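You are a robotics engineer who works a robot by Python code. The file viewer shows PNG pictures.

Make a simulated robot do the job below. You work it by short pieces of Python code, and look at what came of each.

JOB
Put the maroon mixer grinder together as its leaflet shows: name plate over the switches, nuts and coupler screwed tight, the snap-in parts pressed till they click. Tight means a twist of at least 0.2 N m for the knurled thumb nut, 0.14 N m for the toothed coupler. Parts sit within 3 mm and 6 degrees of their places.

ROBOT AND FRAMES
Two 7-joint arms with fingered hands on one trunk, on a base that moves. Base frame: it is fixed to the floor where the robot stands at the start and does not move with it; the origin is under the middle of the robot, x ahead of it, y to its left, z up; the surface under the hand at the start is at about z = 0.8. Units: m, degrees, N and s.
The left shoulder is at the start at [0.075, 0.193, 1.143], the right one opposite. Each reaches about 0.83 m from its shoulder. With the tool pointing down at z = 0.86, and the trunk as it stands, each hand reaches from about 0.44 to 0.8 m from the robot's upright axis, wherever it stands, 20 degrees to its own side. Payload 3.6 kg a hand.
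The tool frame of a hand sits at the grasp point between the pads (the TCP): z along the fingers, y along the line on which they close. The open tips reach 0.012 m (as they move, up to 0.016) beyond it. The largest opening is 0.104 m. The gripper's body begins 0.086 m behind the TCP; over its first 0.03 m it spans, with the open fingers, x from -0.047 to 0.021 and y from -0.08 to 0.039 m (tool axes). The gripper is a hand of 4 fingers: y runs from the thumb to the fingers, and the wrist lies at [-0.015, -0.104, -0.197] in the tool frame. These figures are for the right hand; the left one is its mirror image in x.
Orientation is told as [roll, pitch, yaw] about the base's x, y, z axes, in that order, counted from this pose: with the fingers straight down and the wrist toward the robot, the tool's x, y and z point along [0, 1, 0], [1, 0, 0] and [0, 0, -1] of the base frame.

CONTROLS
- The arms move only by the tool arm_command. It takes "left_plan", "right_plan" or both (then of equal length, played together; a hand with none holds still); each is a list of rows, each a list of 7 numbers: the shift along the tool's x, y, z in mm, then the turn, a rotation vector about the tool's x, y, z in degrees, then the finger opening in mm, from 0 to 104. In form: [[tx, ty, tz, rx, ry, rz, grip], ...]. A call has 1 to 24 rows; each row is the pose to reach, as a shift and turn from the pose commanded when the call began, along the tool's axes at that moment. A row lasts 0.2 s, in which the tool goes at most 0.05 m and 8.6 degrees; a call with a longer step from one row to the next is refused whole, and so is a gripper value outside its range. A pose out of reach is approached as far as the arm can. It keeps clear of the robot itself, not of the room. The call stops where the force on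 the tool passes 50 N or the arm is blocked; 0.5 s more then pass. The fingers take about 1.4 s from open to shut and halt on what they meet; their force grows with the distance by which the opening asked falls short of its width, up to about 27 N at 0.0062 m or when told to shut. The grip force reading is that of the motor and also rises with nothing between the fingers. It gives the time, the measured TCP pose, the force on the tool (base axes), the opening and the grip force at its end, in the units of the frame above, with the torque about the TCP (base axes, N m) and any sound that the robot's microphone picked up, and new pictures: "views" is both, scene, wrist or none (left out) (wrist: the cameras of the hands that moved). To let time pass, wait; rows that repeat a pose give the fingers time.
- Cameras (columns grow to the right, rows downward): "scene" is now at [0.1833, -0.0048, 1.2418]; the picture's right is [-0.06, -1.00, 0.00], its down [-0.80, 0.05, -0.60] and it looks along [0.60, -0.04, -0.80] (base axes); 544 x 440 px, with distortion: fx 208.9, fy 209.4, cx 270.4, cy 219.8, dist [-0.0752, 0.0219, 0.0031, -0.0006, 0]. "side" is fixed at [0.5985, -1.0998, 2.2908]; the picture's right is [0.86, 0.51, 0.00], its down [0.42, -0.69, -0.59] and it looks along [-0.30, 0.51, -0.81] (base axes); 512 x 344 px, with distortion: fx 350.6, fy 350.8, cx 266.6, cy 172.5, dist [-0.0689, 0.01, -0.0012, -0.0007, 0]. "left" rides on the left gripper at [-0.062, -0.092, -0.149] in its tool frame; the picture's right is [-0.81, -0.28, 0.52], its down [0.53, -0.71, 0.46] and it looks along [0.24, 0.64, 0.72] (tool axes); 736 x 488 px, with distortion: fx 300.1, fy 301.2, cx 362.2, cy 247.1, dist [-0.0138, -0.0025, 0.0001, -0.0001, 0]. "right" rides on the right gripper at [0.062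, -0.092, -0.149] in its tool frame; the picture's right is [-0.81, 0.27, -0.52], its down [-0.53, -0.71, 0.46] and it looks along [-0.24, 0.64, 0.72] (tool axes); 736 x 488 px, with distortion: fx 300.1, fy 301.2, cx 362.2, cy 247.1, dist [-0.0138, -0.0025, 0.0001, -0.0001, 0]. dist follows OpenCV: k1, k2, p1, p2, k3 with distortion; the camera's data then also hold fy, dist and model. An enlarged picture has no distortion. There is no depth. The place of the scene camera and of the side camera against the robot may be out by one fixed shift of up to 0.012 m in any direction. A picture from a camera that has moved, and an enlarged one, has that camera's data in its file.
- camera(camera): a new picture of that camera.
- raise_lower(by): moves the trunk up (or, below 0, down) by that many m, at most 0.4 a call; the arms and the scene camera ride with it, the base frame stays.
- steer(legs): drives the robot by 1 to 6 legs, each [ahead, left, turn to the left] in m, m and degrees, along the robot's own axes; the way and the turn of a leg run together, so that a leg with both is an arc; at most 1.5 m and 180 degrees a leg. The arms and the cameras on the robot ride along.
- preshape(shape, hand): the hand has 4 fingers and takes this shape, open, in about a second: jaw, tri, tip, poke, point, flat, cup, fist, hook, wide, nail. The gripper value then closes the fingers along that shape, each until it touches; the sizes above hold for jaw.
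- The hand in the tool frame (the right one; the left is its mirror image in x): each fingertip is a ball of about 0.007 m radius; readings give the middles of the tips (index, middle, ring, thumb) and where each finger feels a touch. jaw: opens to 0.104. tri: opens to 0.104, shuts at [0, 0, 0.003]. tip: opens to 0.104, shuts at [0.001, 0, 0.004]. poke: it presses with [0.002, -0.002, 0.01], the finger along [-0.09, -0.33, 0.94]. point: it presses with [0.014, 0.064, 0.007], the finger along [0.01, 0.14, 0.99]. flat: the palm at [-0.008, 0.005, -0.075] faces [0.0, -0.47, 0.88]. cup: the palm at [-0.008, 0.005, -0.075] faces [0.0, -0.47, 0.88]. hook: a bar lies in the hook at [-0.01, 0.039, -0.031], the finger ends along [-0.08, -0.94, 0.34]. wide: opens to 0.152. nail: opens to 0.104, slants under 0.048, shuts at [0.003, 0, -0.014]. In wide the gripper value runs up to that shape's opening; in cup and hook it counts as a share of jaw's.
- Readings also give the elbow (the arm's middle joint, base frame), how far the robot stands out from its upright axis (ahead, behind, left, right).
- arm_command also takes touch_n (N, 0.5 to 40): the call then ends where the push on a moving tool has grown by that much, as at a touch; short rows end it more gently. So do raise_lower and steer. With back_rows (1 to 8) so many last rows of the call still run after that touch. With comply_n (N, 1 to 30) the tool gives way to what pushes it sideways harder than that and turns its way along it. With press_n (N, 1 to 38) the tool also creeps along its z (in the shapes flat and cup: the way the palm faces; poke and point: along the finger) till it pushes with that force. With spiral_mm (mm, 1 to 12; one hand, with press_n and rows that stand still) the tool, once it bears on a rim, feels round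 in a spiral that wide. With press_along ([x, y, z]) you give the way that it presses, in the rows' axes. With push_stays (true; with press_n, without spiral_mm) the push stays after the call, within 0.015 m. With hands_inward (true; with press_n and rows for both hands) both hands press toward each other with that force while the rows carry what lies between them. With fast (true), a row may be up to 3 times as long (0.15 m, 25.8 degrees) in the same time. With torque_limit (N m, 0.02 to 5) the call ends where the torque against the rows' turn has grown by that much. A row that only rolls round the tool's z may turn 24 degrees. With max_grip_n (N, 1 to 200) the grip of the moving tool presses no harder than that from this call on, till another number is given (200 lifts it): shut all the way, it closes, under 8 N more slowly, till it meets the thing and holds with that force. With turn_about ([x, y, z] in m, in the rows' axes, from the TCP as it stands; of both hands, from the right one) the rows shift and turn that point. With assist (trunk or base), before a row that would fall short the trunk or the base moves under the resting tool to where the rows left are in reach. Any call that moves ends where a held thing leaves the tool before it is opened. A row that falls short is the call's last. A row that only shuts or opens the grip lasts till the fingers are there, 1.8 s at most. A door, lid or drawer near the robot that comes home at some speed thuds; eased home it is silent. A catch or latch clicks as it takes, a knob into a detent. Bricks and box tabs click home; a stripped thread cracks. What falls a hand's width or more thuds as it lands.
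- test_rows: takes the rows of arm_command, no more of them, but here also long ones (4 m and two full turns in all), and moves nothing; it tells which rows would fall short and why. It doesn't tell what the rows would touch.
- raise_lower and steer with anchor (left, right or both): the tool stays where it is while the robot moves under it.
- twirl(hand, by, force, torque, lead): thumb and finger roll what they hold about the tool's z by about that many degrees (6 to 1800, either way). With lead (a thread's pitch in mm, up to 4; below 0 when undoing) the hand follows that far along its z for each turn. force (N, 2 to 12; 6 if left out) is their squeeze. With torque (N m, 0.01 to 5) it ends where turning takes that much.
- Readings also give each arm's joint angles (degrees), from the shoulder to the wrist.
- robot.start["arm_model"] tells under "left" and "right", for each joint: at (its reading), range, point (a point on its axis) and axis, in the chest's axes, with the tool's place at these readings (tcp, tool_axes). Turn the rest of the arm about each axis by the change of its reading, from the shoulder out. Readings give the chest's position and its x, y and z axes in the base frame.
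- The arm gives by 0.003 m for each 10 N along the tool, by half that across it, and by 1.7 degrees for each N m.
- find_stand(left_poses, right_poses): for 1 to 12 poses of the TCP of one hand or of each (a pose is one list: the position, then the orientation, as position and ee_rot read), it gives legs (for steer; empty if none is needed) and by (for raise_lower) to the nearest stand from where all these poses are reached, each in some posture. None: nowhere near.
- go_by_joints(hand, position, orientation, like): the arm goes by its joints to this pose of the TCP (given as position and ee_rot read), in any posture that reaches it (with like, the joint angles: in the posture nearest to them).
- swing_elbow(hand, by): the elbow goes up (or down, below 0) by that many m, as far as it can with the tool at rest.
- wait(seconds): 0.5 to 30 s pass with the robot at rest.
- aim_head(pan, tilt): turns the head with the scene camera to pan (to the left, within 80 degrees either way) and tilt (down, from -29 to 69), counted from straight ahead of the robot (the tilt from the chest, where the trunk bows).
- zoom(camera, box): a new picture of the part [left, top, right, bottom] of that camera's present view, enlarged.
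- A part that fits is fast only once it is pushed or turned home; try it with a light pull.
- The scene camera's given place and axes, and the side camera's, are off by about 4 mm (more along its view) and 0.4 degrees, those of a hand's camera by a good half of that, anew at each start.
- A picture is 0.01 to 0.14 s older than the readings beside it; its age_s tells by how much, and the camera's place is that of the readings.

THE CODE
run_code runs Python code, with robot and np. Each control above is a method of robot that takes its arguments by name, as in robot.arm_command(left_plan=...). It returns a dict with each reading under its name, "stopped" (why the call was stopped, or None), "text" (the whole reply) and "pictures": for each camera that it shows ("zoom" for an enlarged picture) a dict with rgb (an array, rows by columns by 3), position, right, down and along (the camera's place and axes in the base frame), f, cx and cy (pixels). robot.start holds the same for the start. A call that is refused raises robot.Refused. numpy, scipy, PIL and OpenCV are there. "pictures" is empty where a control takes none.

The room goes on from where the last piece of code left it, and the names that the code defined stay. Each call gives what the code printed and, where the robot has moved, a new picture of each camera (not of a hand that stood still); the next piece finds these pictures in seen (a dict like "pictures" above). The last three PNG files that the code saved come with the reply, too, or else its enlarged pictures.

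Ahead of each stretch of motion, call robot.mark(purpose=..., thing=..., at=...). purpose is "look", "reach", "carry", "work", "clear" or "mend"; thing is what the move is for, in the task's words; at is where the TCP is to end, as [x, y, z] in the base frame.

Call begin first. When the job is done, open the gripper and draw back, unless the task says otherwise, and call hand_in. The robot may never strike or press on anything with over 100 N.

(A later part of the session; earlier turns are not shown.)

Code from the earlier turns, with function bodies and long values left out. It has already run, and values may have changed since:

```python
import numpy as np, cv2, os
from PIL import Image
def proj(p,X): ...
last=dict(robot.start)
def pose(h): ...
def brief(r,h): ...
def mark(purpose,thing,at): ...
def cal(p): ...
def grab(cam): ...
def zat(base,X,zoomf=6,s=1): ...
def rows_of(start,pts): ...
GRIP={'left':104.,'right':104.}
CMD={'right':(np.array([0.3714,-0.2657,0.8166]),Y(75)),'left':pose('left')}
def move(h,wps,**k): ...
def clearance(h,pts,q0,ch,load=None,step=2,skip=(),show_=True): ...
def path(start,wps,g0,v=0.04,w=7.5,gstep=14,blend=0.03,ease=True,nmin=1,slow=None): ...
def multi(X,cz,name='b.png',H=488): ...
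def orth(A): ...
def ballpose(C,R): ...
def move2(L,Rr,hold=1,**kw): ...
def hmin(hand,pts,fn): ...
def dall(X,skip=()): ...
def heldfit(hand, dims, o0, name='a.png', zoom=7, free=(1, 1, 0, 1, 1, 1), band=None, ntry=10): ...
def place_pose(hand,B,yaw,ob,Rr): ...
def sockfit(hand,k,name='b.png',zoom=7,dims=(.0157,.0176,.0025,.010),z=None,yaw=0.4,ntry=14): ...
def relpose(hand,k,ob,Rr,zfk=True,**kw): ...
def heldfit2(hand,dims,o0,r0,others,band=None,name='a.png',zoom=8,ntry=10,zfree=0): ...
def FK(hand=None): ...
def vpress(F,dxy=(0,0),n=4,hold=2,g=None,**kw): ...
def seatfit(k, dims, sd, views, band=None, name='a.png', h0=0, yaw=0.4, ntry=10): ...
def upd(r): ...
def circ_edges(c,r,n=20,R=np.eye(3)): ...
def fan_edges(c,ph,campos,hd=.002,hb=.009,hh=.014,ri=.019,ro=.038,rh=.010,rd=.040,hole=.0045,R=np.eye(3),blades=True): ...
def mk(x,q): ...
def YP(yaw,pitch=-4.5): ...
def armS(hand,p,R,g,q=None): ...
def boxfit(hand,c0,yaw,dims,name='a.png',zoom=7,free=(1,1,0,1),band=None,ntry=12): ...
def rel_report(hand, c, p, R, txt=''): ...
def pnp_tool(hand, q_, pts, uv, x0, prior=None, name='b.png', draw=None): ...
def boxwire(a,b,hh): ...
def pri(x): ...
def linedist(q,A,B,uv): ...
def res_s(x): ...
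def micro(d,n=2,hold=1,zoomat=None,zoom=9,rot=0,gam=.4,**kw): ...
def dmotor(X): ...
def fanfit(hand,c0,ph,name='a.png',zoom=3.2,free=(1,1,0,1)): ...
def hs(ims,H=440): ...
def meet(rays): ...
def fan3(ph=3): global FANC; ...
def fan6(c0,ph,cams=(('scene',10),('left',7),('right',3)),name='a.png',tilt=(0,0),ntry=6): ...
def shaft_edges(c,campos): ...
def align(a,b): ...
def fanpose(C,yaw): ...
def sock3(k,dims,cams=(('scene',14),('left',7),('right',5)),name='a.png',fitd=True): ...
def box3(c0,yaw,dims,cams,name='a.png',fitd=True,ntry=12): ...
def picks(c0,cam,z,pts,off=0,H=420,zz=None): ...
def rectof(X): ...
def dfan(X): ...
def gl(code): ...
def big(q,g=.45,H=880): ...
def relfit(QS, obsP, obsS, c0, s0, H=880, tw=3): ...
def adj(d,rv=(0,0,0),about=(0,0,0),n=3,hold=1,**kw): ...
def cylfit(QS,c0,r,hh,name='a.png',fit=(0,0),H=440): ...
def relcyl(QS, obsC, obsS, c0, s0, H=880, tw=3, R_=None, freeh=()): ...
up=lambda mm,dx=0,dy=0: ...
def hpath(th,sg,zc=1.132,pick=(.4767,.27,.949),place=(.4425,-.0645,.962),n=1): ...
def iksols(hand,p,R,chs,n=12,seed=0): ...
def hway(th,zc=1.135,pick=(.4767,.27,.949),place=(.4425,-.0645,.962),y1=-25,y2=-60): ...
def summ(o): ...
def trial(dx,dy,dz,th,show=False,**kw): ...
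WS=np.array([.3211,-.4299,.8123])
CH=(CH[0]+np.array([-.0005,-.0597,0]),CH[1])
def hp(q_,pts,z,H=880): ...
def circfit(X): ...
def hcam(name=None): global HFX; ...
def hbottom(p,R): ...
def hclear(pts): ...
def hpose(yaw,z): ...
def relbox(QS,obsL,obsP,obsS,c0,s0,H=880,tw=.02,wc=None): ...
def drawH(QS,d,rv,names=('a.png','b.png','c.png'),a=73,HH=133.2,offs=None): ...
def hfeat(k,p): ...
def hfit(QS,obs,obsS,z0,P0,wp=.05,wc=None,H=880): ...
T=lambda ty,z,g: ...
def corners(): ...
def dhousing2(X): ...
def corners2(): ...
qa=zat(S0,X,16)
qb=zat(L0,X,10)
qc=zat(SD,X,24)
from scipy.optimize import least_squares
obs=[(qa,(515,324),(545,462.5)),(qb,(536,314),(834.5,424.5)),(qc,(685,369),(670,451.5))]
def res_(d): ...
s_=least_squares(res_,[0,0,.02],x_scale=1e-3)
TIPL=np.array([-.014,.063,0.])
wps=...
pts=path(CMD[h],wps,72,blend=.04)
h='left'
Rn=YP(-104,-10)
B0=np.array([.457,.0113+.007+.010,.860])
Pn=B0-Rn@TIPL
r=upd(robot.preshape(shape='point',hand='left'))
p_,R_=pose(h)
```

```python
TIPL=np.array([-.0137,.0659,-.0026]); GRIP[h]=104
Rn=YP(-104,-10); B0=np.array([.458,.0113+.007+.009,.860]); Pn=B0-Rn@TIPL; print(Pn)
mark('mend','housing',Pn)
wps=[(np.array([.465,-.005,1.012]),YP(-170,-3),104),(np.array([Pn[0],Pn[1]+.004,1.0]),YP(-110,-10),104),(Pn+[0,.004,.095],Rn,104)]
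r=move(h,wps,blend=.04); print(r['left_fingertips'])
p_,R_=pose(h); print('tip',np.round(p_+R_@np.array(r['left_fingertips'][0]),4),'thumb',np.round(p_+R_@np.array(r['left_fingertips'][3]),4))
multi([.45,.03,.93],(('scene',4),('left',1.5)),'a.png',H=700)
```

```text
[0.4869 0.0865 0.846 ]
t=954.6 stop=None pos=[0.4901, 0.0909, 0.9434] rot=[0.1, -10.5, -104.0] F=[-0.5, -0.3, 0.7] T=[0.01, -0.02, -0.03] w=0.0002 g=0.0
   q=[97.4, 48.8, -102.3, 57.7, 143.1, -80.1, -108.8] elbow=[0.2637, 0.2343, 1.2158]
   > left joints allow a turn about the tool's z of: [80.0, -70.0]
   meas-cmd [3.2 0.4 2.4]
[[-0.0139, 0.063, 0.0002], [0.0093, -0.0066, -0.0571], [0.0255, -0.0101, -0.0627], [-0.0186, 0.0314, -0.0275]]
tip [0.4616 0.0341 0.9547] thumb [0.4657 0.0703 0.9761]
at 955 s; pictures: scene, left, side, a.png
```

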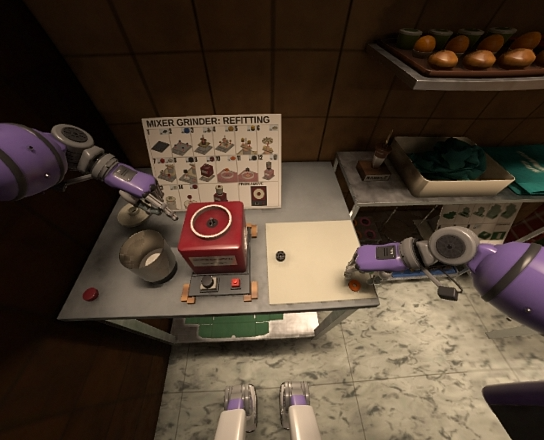

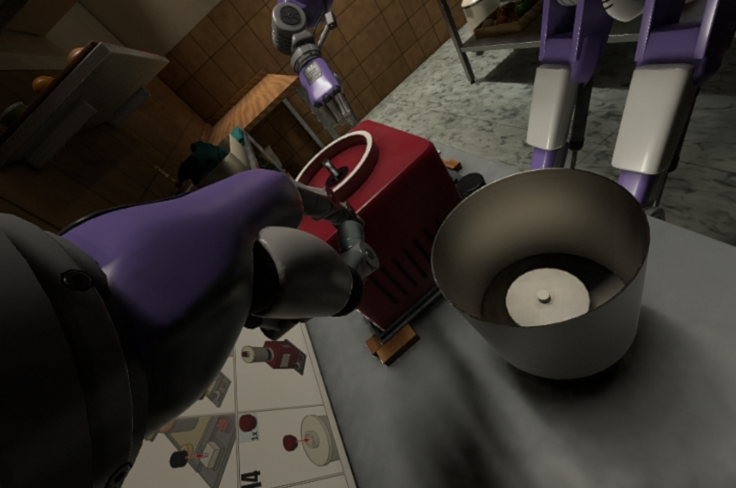

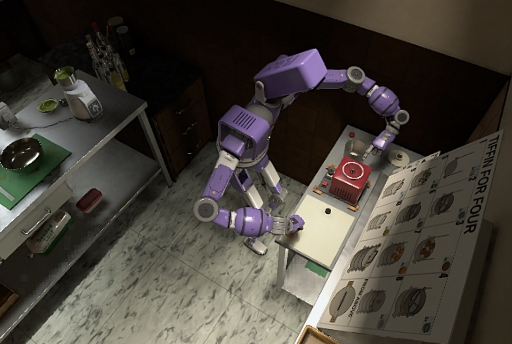

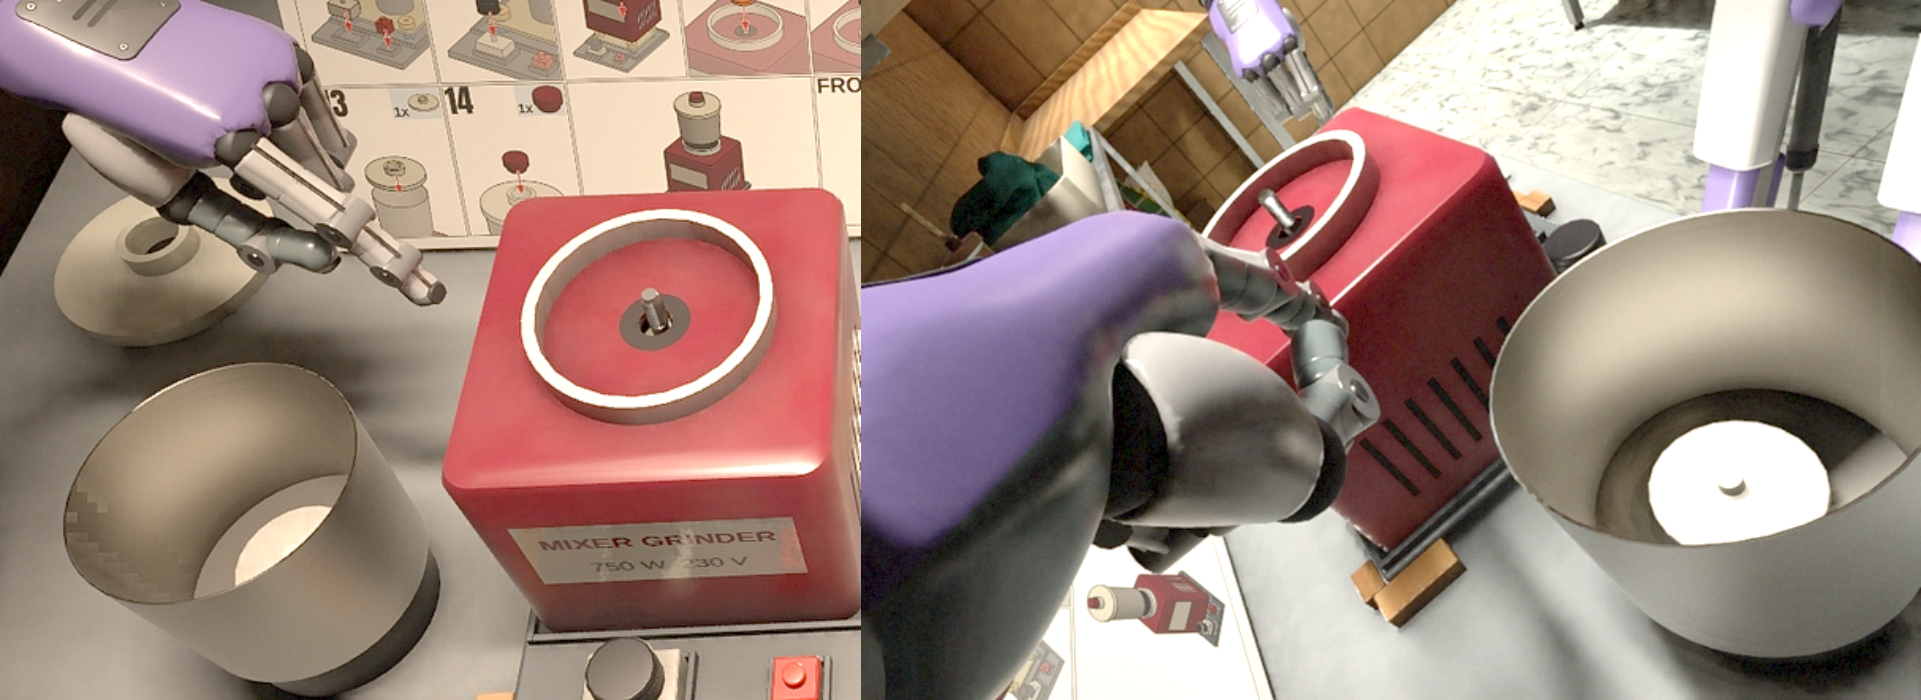

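```python
S1=grab('scene'); L1=grab('left'); SD1=grab('side')
JQ=[zat(S1,np.array([.3947,.1096,.88]),6),zat(L1,np.array([.3947,.1096,.885]),2.0),zat(SD1,np.array([.3947,.1096,.88]),12)]
def circ3(c,r,n=72): a=np.linspace(0,2*np.pi,n,endpoint=False); return np.array(c)+r*np.c_[np.cos(a),np.sin(a),0*a]
def overlay(q,curves,g=.5,H=880,col=(0,255,0)):
    im=big(q,g,H).copy(); cq=cal(q); s=H/cq['rgb'].shape[0]
    for C in curves:
        for u,v in (proj(cq,C)+.5)*s-.5:
            if abs(u)<5000 and abs(v)<5000: cv2.circle(im,(int(round(u*4)),int(round(v*4))),6,col,-1,cv2.LINE_AA,2)
    return im
for q,n in zip(JQ,'abc'): Image.fromarray(overlay(q,[circ3([.3947,.1096,.927],.0537),circ3([.3947,.1096,.8045],.044)])).save(n+'.png')
```

```text
at 955 s; pictures: a.png, b.png, c.png
```

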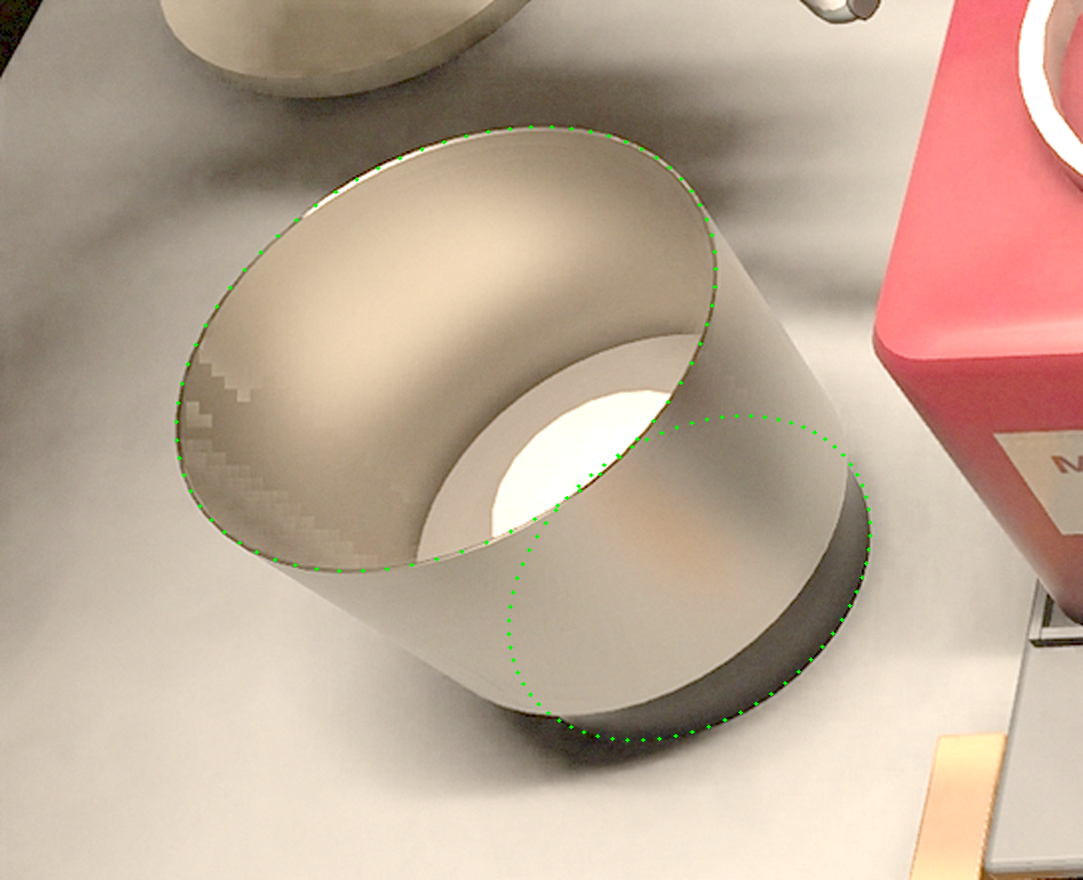

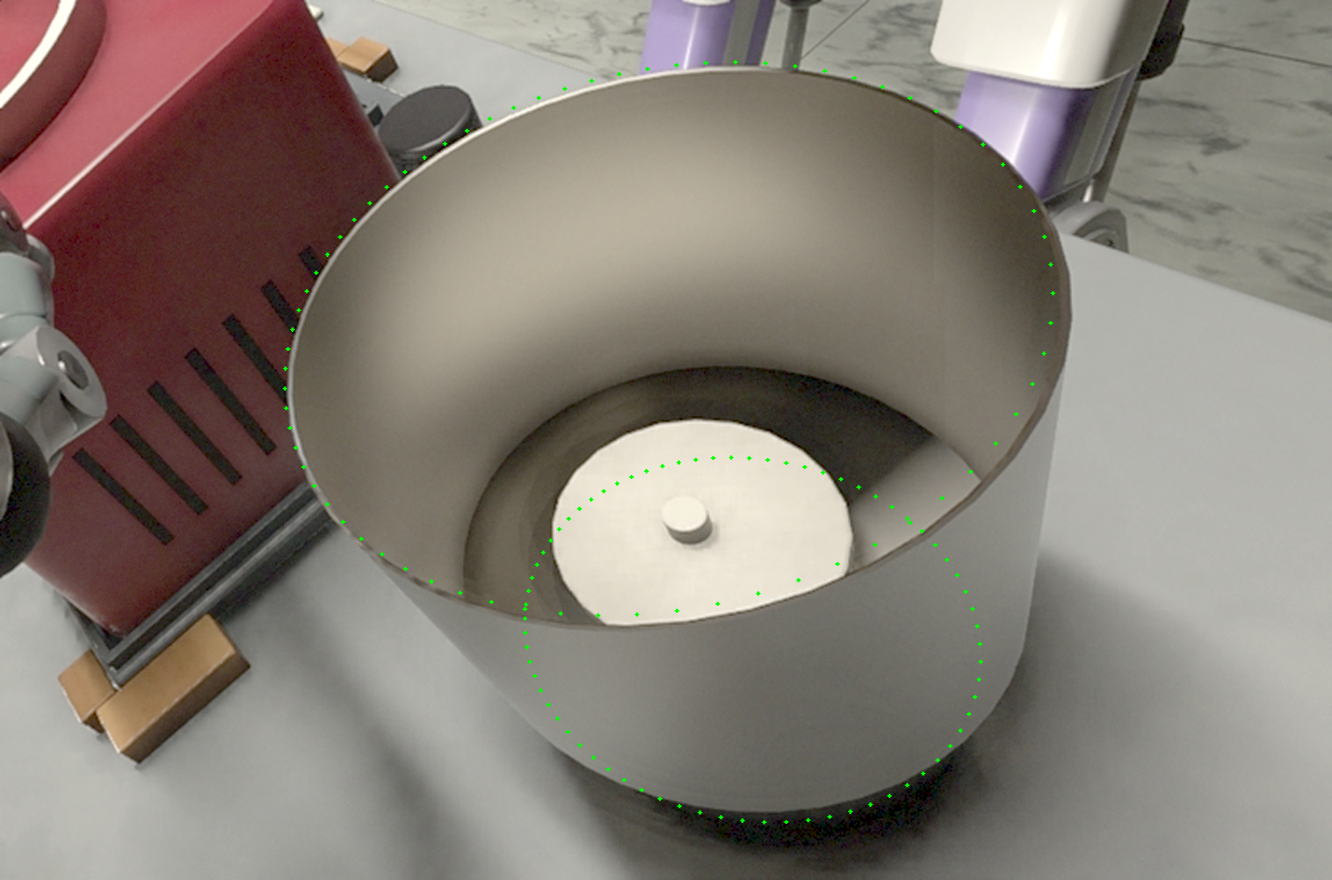

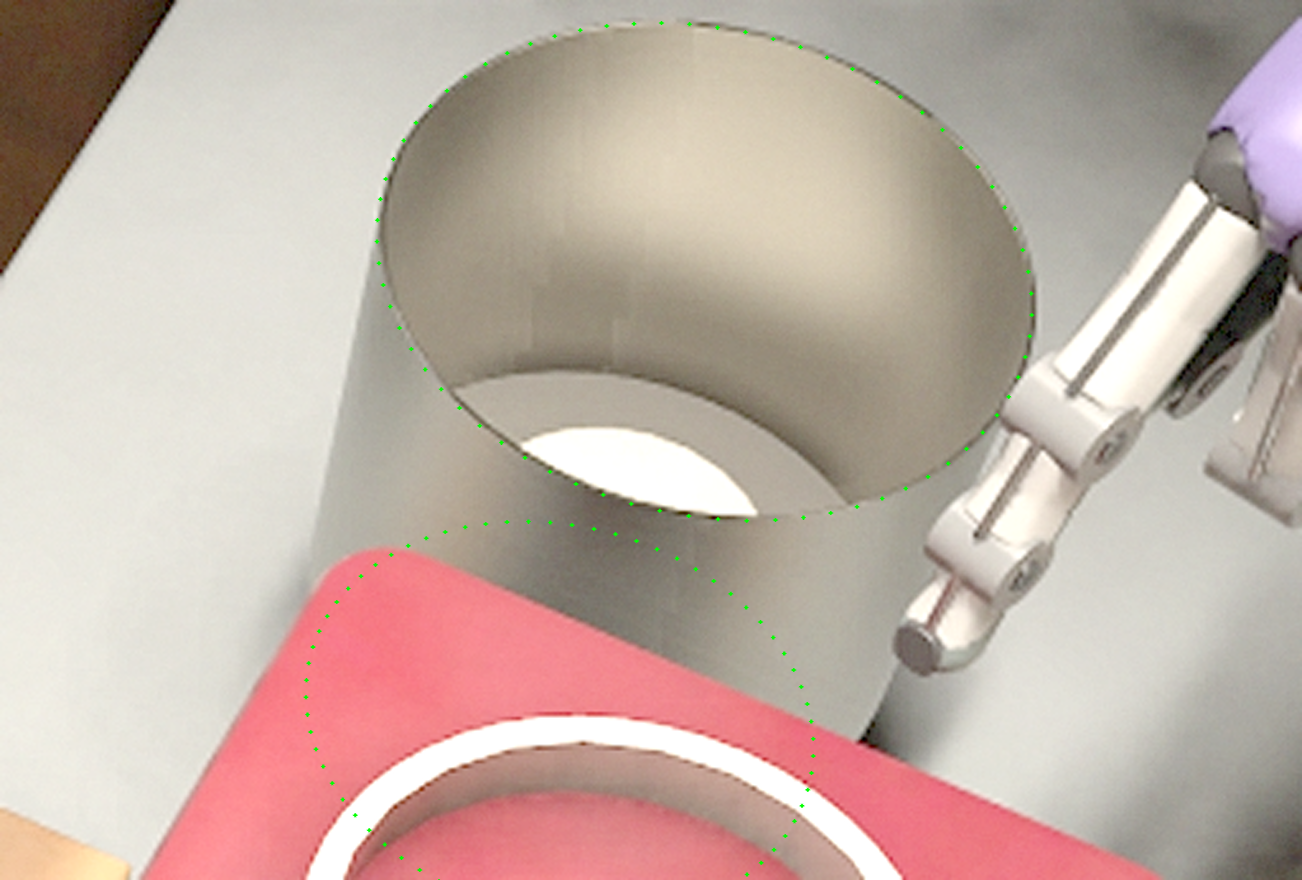

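```python
def ell_center(q,pts,z):
    Pp=hp(q,pts,z); return circfit(Pp)
TIPL=np.array(last['left_fingertips'][0])
CMD[h]=(.5*FK()+.5*pose(h)[0],pose(h)[1]); print(CMD[h][0],FK())
B0=np.array([.459,.0113+.007+.006,.858]); Pn=B0-Rn@TIPL
mark('mend','housing',Pn+[0,-.009,0])
r=move(h,[(Pn+[0,.004,.02],Rn,104),(Pn,Rn,104)],blend=.02)
r=adj([0,-10,0],n=10,hold=0,touch_n=2.5)
p_,R_=pose(h); print('tip',np.round(p_+R_@np.array(last['left_fingertips'][0]),4),last.get('left_touch'))
def hole_off(name='a.png'):
    S=grab('scene'); SD_=grab('side'); X=np.array([.442,-.0645,.957]); q1=zat(S,X,16); q2=zat(SD_,X,24)
    ims=[]
    for q in (q1,q2):
        ims.append(overlay(q,[circ3([.4419,-.0648,.952] if q is q1 else [.4427,-.0639,.952],.015,36),circ3([.4419,-.0648,.972] if q is q1 else [.4427,-.0639,.972],.003,12)],.6,700))
    Image.fromarray(np.hstack(ims)).save(name); return q1,q2
HQ=hole_off()
```

```text
[0.4895 0.0905 0.9406] [0.4888 0.0901 0.9379]
t=955.8 stop=None pos=[0.4857, 0.0832, 0.8496] rot=[-0.2, -9.6, -104.0] F=[0.0, 0.3, 0.3] T=[0.02, 0.0, 0.01] w=0.0002 g=0.0
   q=[85.2, 40.4, -98.8, 43.8, 141.8, -78.1, -117.7] elbow=[0.2785, 0.1984, 1.1631]
   > left joints allow a turn about the tool's z of: [20.0, -70.0]
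   meas-cmd [-1.8  2.   2.3]
t 958.5 stop  moved [ -0.7 -11.   -0.7] fk [0.4839 0.072  0.8432] rot [-0.2, -9.5, -104.1] F [-0.3, 1.3, -0.9] w 0.096 0.0
tip [0.4558 0.0172 0.8603] [[-0.0116, 0.0672, 0.0056], None, None, None]
at 958 s; pictures: scene, left, side, a.png
```

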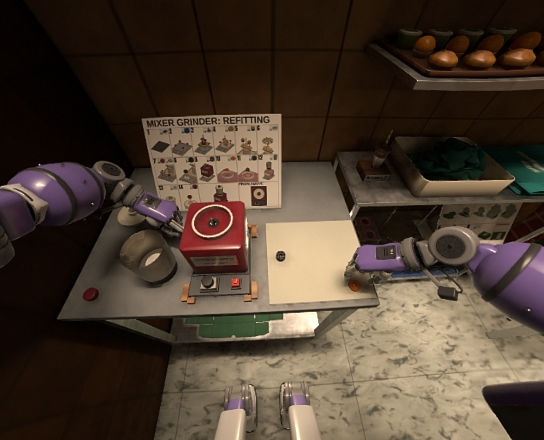

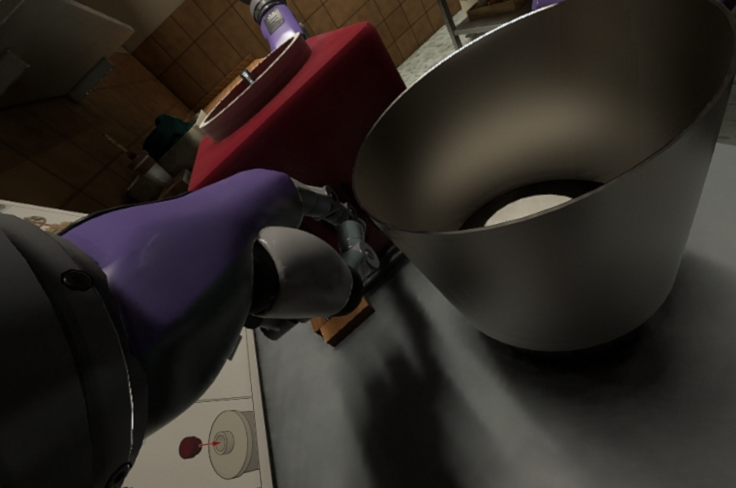

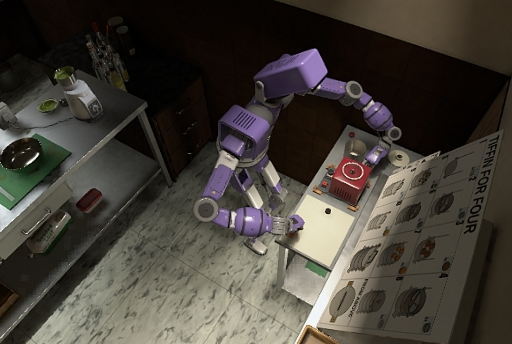

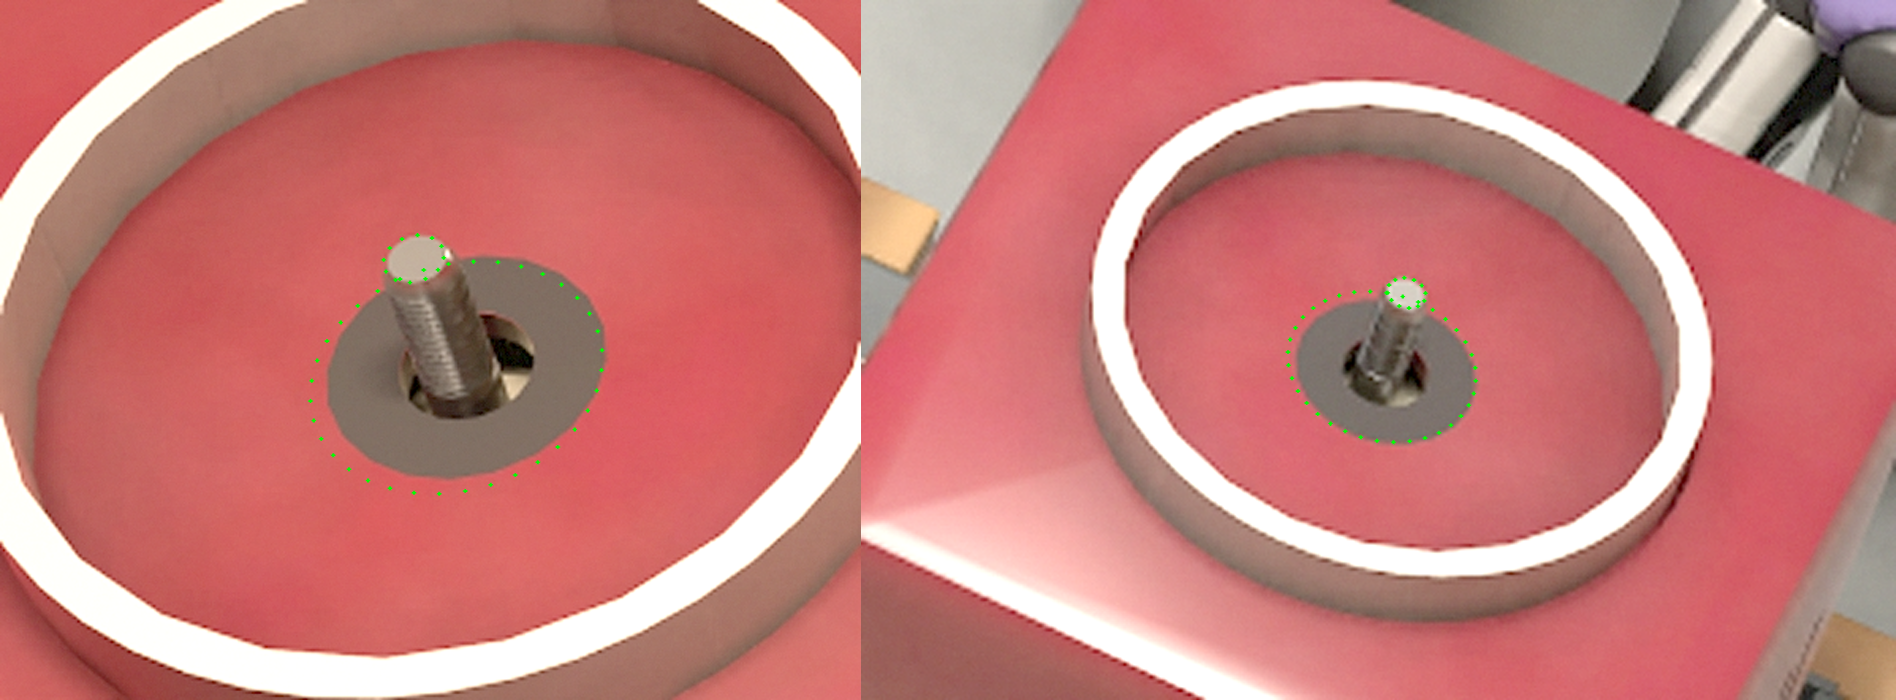

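```python
CMD[h]=(.5*FK()+.5*pose(h)[0],pose(h)[1])
Rp=YP(-100,0); Bp=np.array([.443,-.040,.952+.007+.010]); Pp=Bp-Rp@TIPL; c0=CMD[h][0]
wps=[(c0+[.003,.010,.012],Rn,104),(c0+[.003,.010,.125],Rn,104),(Pp+[0,.012,.026],Rp,104),(Pp,Rp,104)]
pts=path(CMD[h],wps,104,v=.035,blend=.015)
for p,R,g in pts: print(np.round(p+R@TIPL,3),end=' ')
mark('work','housing',Pp-[0,0,.01])
r=move(h,wps,v=.035,blend=.015)
p_,R_=pose(h); print('tip',np.round(p_+R_@np.array(last['left_fingertips'][0]),4))
r=adj([0,0,-18],n=6,hold=0,touch_n=4)
r=vpress(18,n=1,hold=6)
HQ=hole_off()
```

```text
[0.458 0.024 0.873] [0.458 0.025 0.904] [0.458 0.025 0.937] [0.458 0.025 0.969] [0.453 0.008 0.987] [ 0.445 -0.021  0.992] [ 0.443 -0.035  0.979] [ 0.443 -0.04   0.969] t=960.5 stop=None pos=[0.4667, 0.0189, 0.9706] rot=[-0.1, -0.2, -100.0] F=[-0.2, -0.7, -0.1] T=[0.01, -0.02, -0.01] w=0.096 g=0.1
   q=[102.2, 52.9, -100.0, 86.0, 125.7, -64.6, -79.9] elbow=[0.2513, 0.2463, 1.2403]
   > left joints allow a turn about the tool's z of: [120.0, -50.0]
   meas-cmd [-0.9 -0.7  1.4]
tip [ 0.4422 -0.0398  0.9702]
t 962.3 stop  moved [  3.2   2.7 -12.5] fk [0.4695 0.02   0.9505] rot [-0.1, -0.4, -100.2] F [0.8, 1.1, 2.2] w 0.096 0.1
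t 963.8 stop None moved [ 1.6 -0.9 -4.7] fk [0.471  0.0191 0.9458] F [0.5, 6.1, 16.6] w 0.0 tips [-0.0152, 0.0639, 0.0004] [-0.0186, 0.0314, -0.0275] | left_mean force: [0.38, 5.12, 13.58] left_touch: [[-0.0166, 0.067, 0.0037], -, -, -]
at 964 s; pictures: scene, left, side, a.png
```

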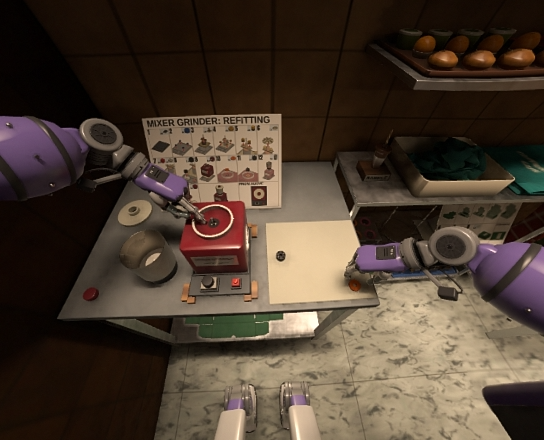

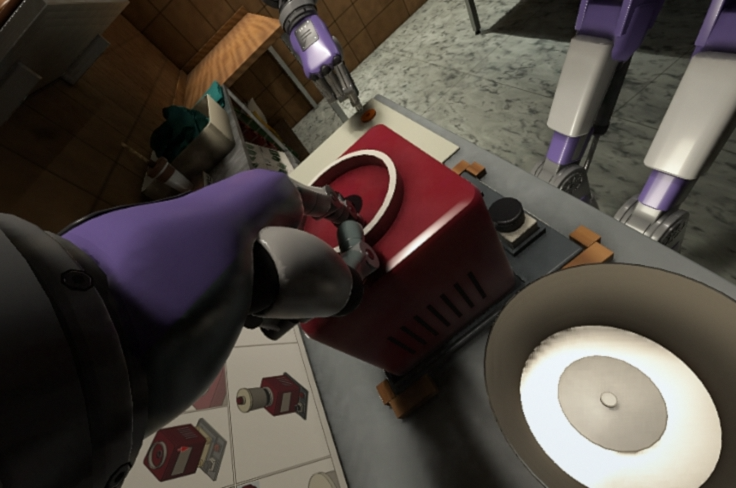

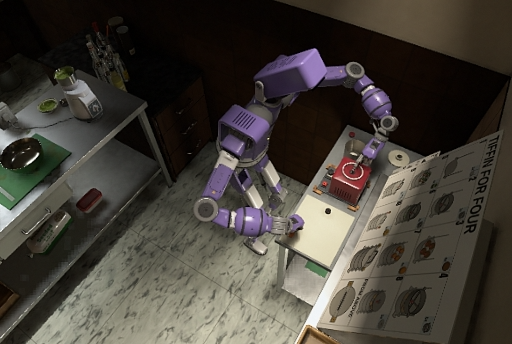

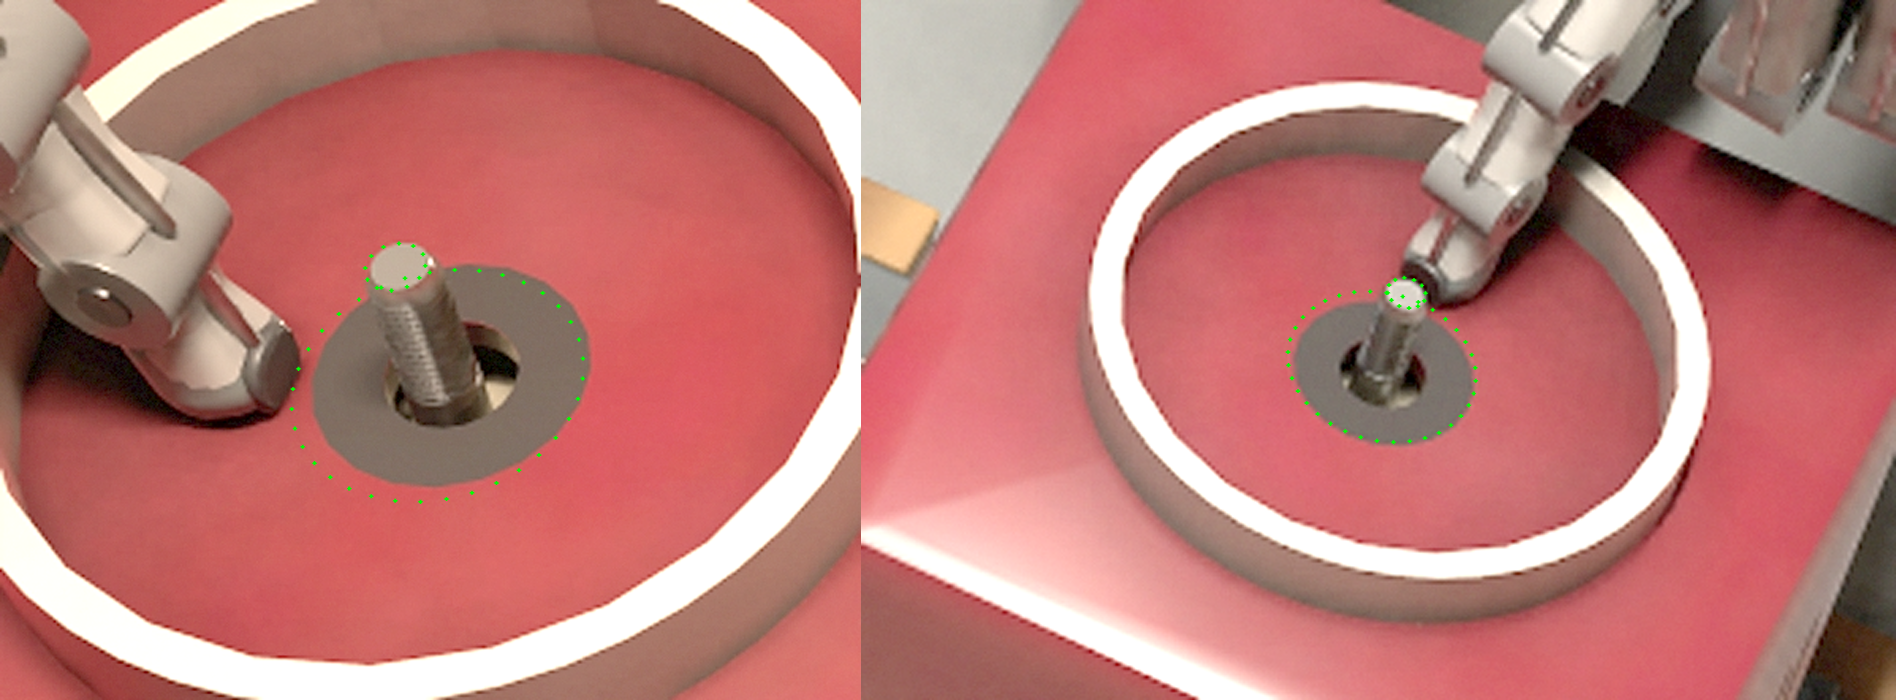

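```python
CMD[h]=pose(h); c0=CMD[h][0]
PW=np.array([.392,.122,.995]); RW=YP(-68,0)
wps=[(c0+[0,.004,.018],Rp,104),(c0+[-.008,.025,.042],YP(-95,0),104),(PW,RW,104)]
pts=path(CMD[h],wps,104,v=.035,blend=.015)
o=clearance(h,[(p,R,104) for p,R,g in pts],np.array(last['left_joint angles']),CH,step=3)
mark('clear','housing',PW)
r=move(h,wps,v=.035,blend=.015)
HQ=hole_off('a.png')
multi(WS,(('scene',16),('right',4)),'b.png',H=700)
S2=grab('scene'); 
Image.fromarray(big(zat(S2,np.array([.66,-.1,.90]),5.5),.8)).save('c.png')
```

```text
0 [0.469 0.027 0.968] [ 104   54 -101   86  127  -65  -81] e0 m37 elb [0.25 0.25 1.24] housing/tip -9
3 [0.429 0.083 0.994] [ 109   71 -103  101  122  -58  -66] e0 m42 elb [0.17 0.3  1.26] wall/elbow 5
6 [0.392 0.122 0.995] [ 110   85 -105  111  116  -52  -55] e0 m33 elb [0.1  0.32 1.26] wall/elbow -17
  min: wall/elbow@6 -17, back/wrist@0 321, leaf/tip@0 185, housing/tip@0 -9, jar/tip@0 44, table/pip@0 187, motor/tip@0 25, trunk/@6 225 | margin 33 err 0.0
t=966.2 stop=None pos=[0.392, 0.1178, 0.9888] rot=[1.4, 1.7, -68.1] F=[-0.4, 0.1, -0.6] T=[0.0, -0.01, -0.01] w=0.0 g=0.1
   q=[106.7, 83.9, -102.9, 112.2, 111.3, -51.0, -51.8] elbow=[0.1054, 0.3231, 1.257]
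   > left joints allow a turn about the tool's z of: [160.0, -170.0]
   meas-cmd [ 0.  -4.2 -6.2]
at 966 s; pictures: scene, left, side, a.png, b.png, c.png
```

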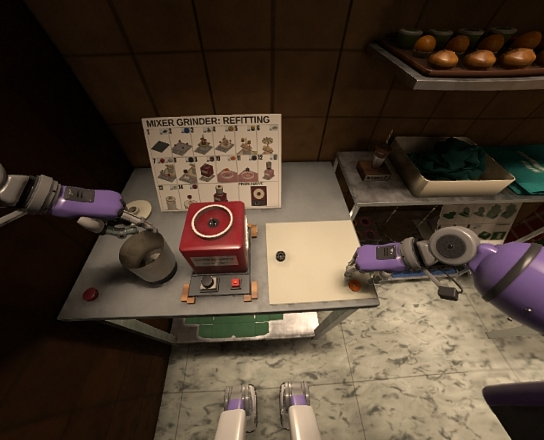

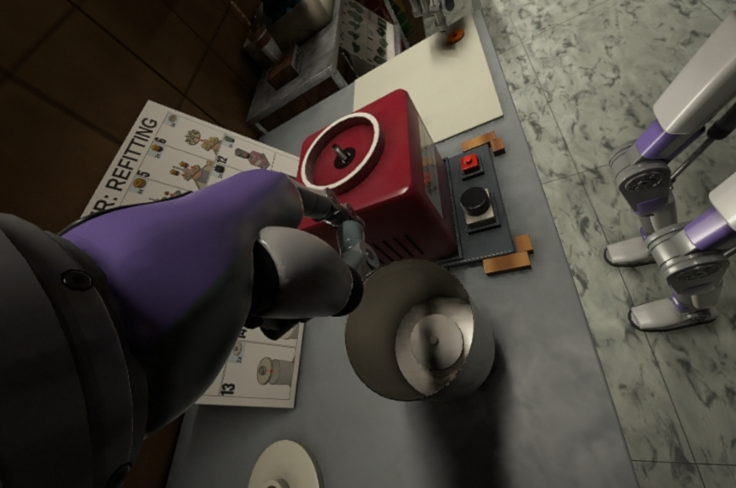

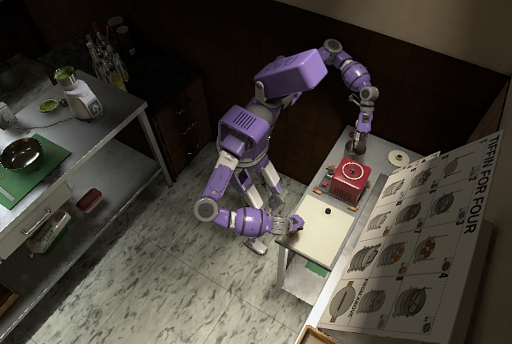

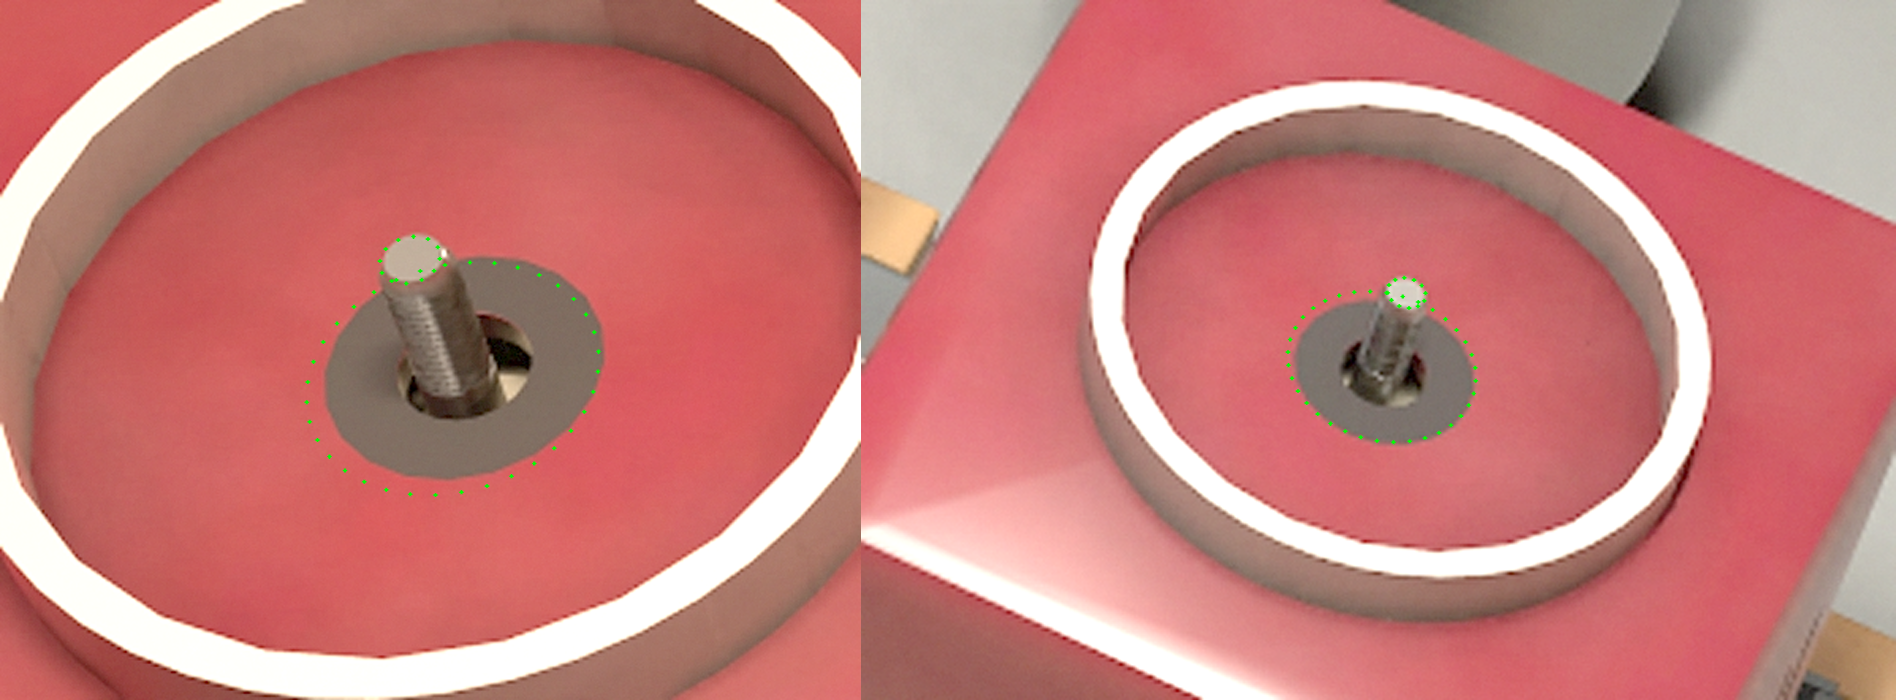

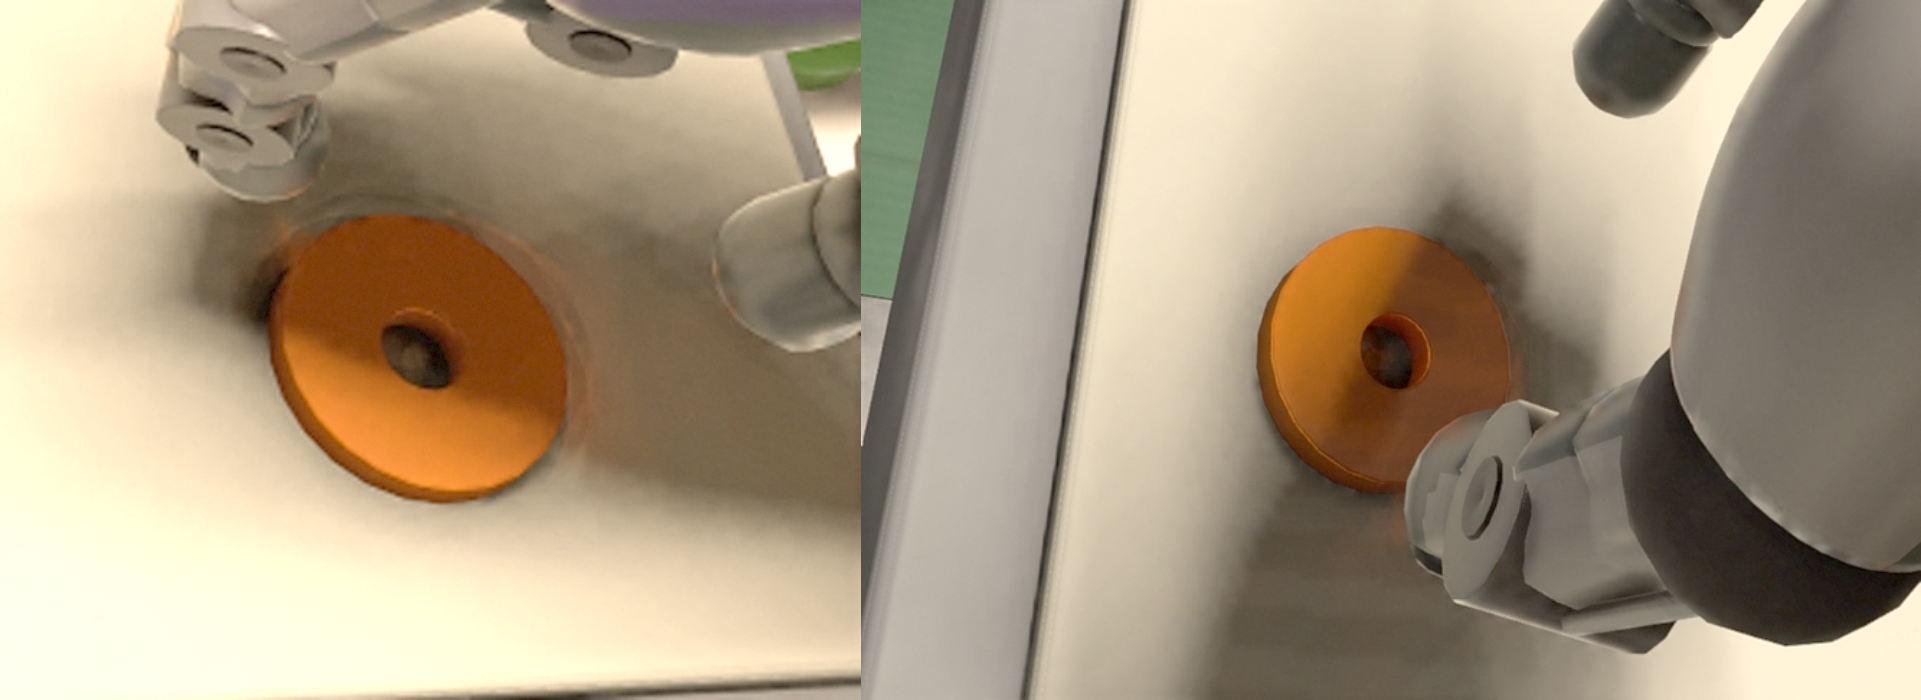

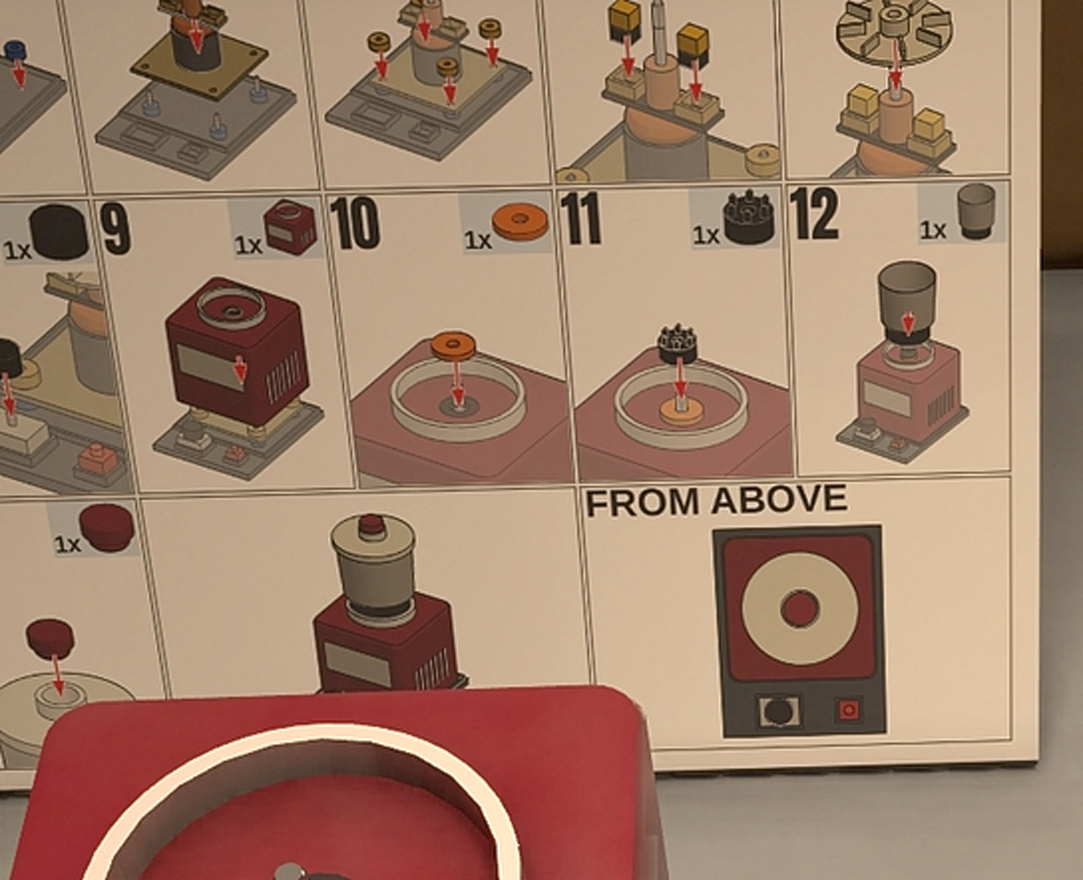

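```python
SD=grab('side'); E=np.array(last['left_elbow']); print(E,last['chest position'],last['stands out'],last['robot x, y, heading'])
q=zat(SD,E,8); 
Image.fromarray(overlay(q,[E[None],np.array([[E[0],y,E[2]] for y in np.arange(.366,.3661,.01)]),np.array([[x,.366,E[2]] for x in np.arange(0,.25,.02)])],.35)).save('a.png')
print(FK('left'),pose('left')[0])
```

```text
[0.1054 0.3231 1.257 ] [0.0246, -0.176, 1.2691] [0.441, 0.26, 0.564, 0.554] [0.0016, -0.1763, 0.1]
[0.3915 0.1187 0.9842] [0.392  0.1178 0.9888]
at 966 s; pictures: a.png
```

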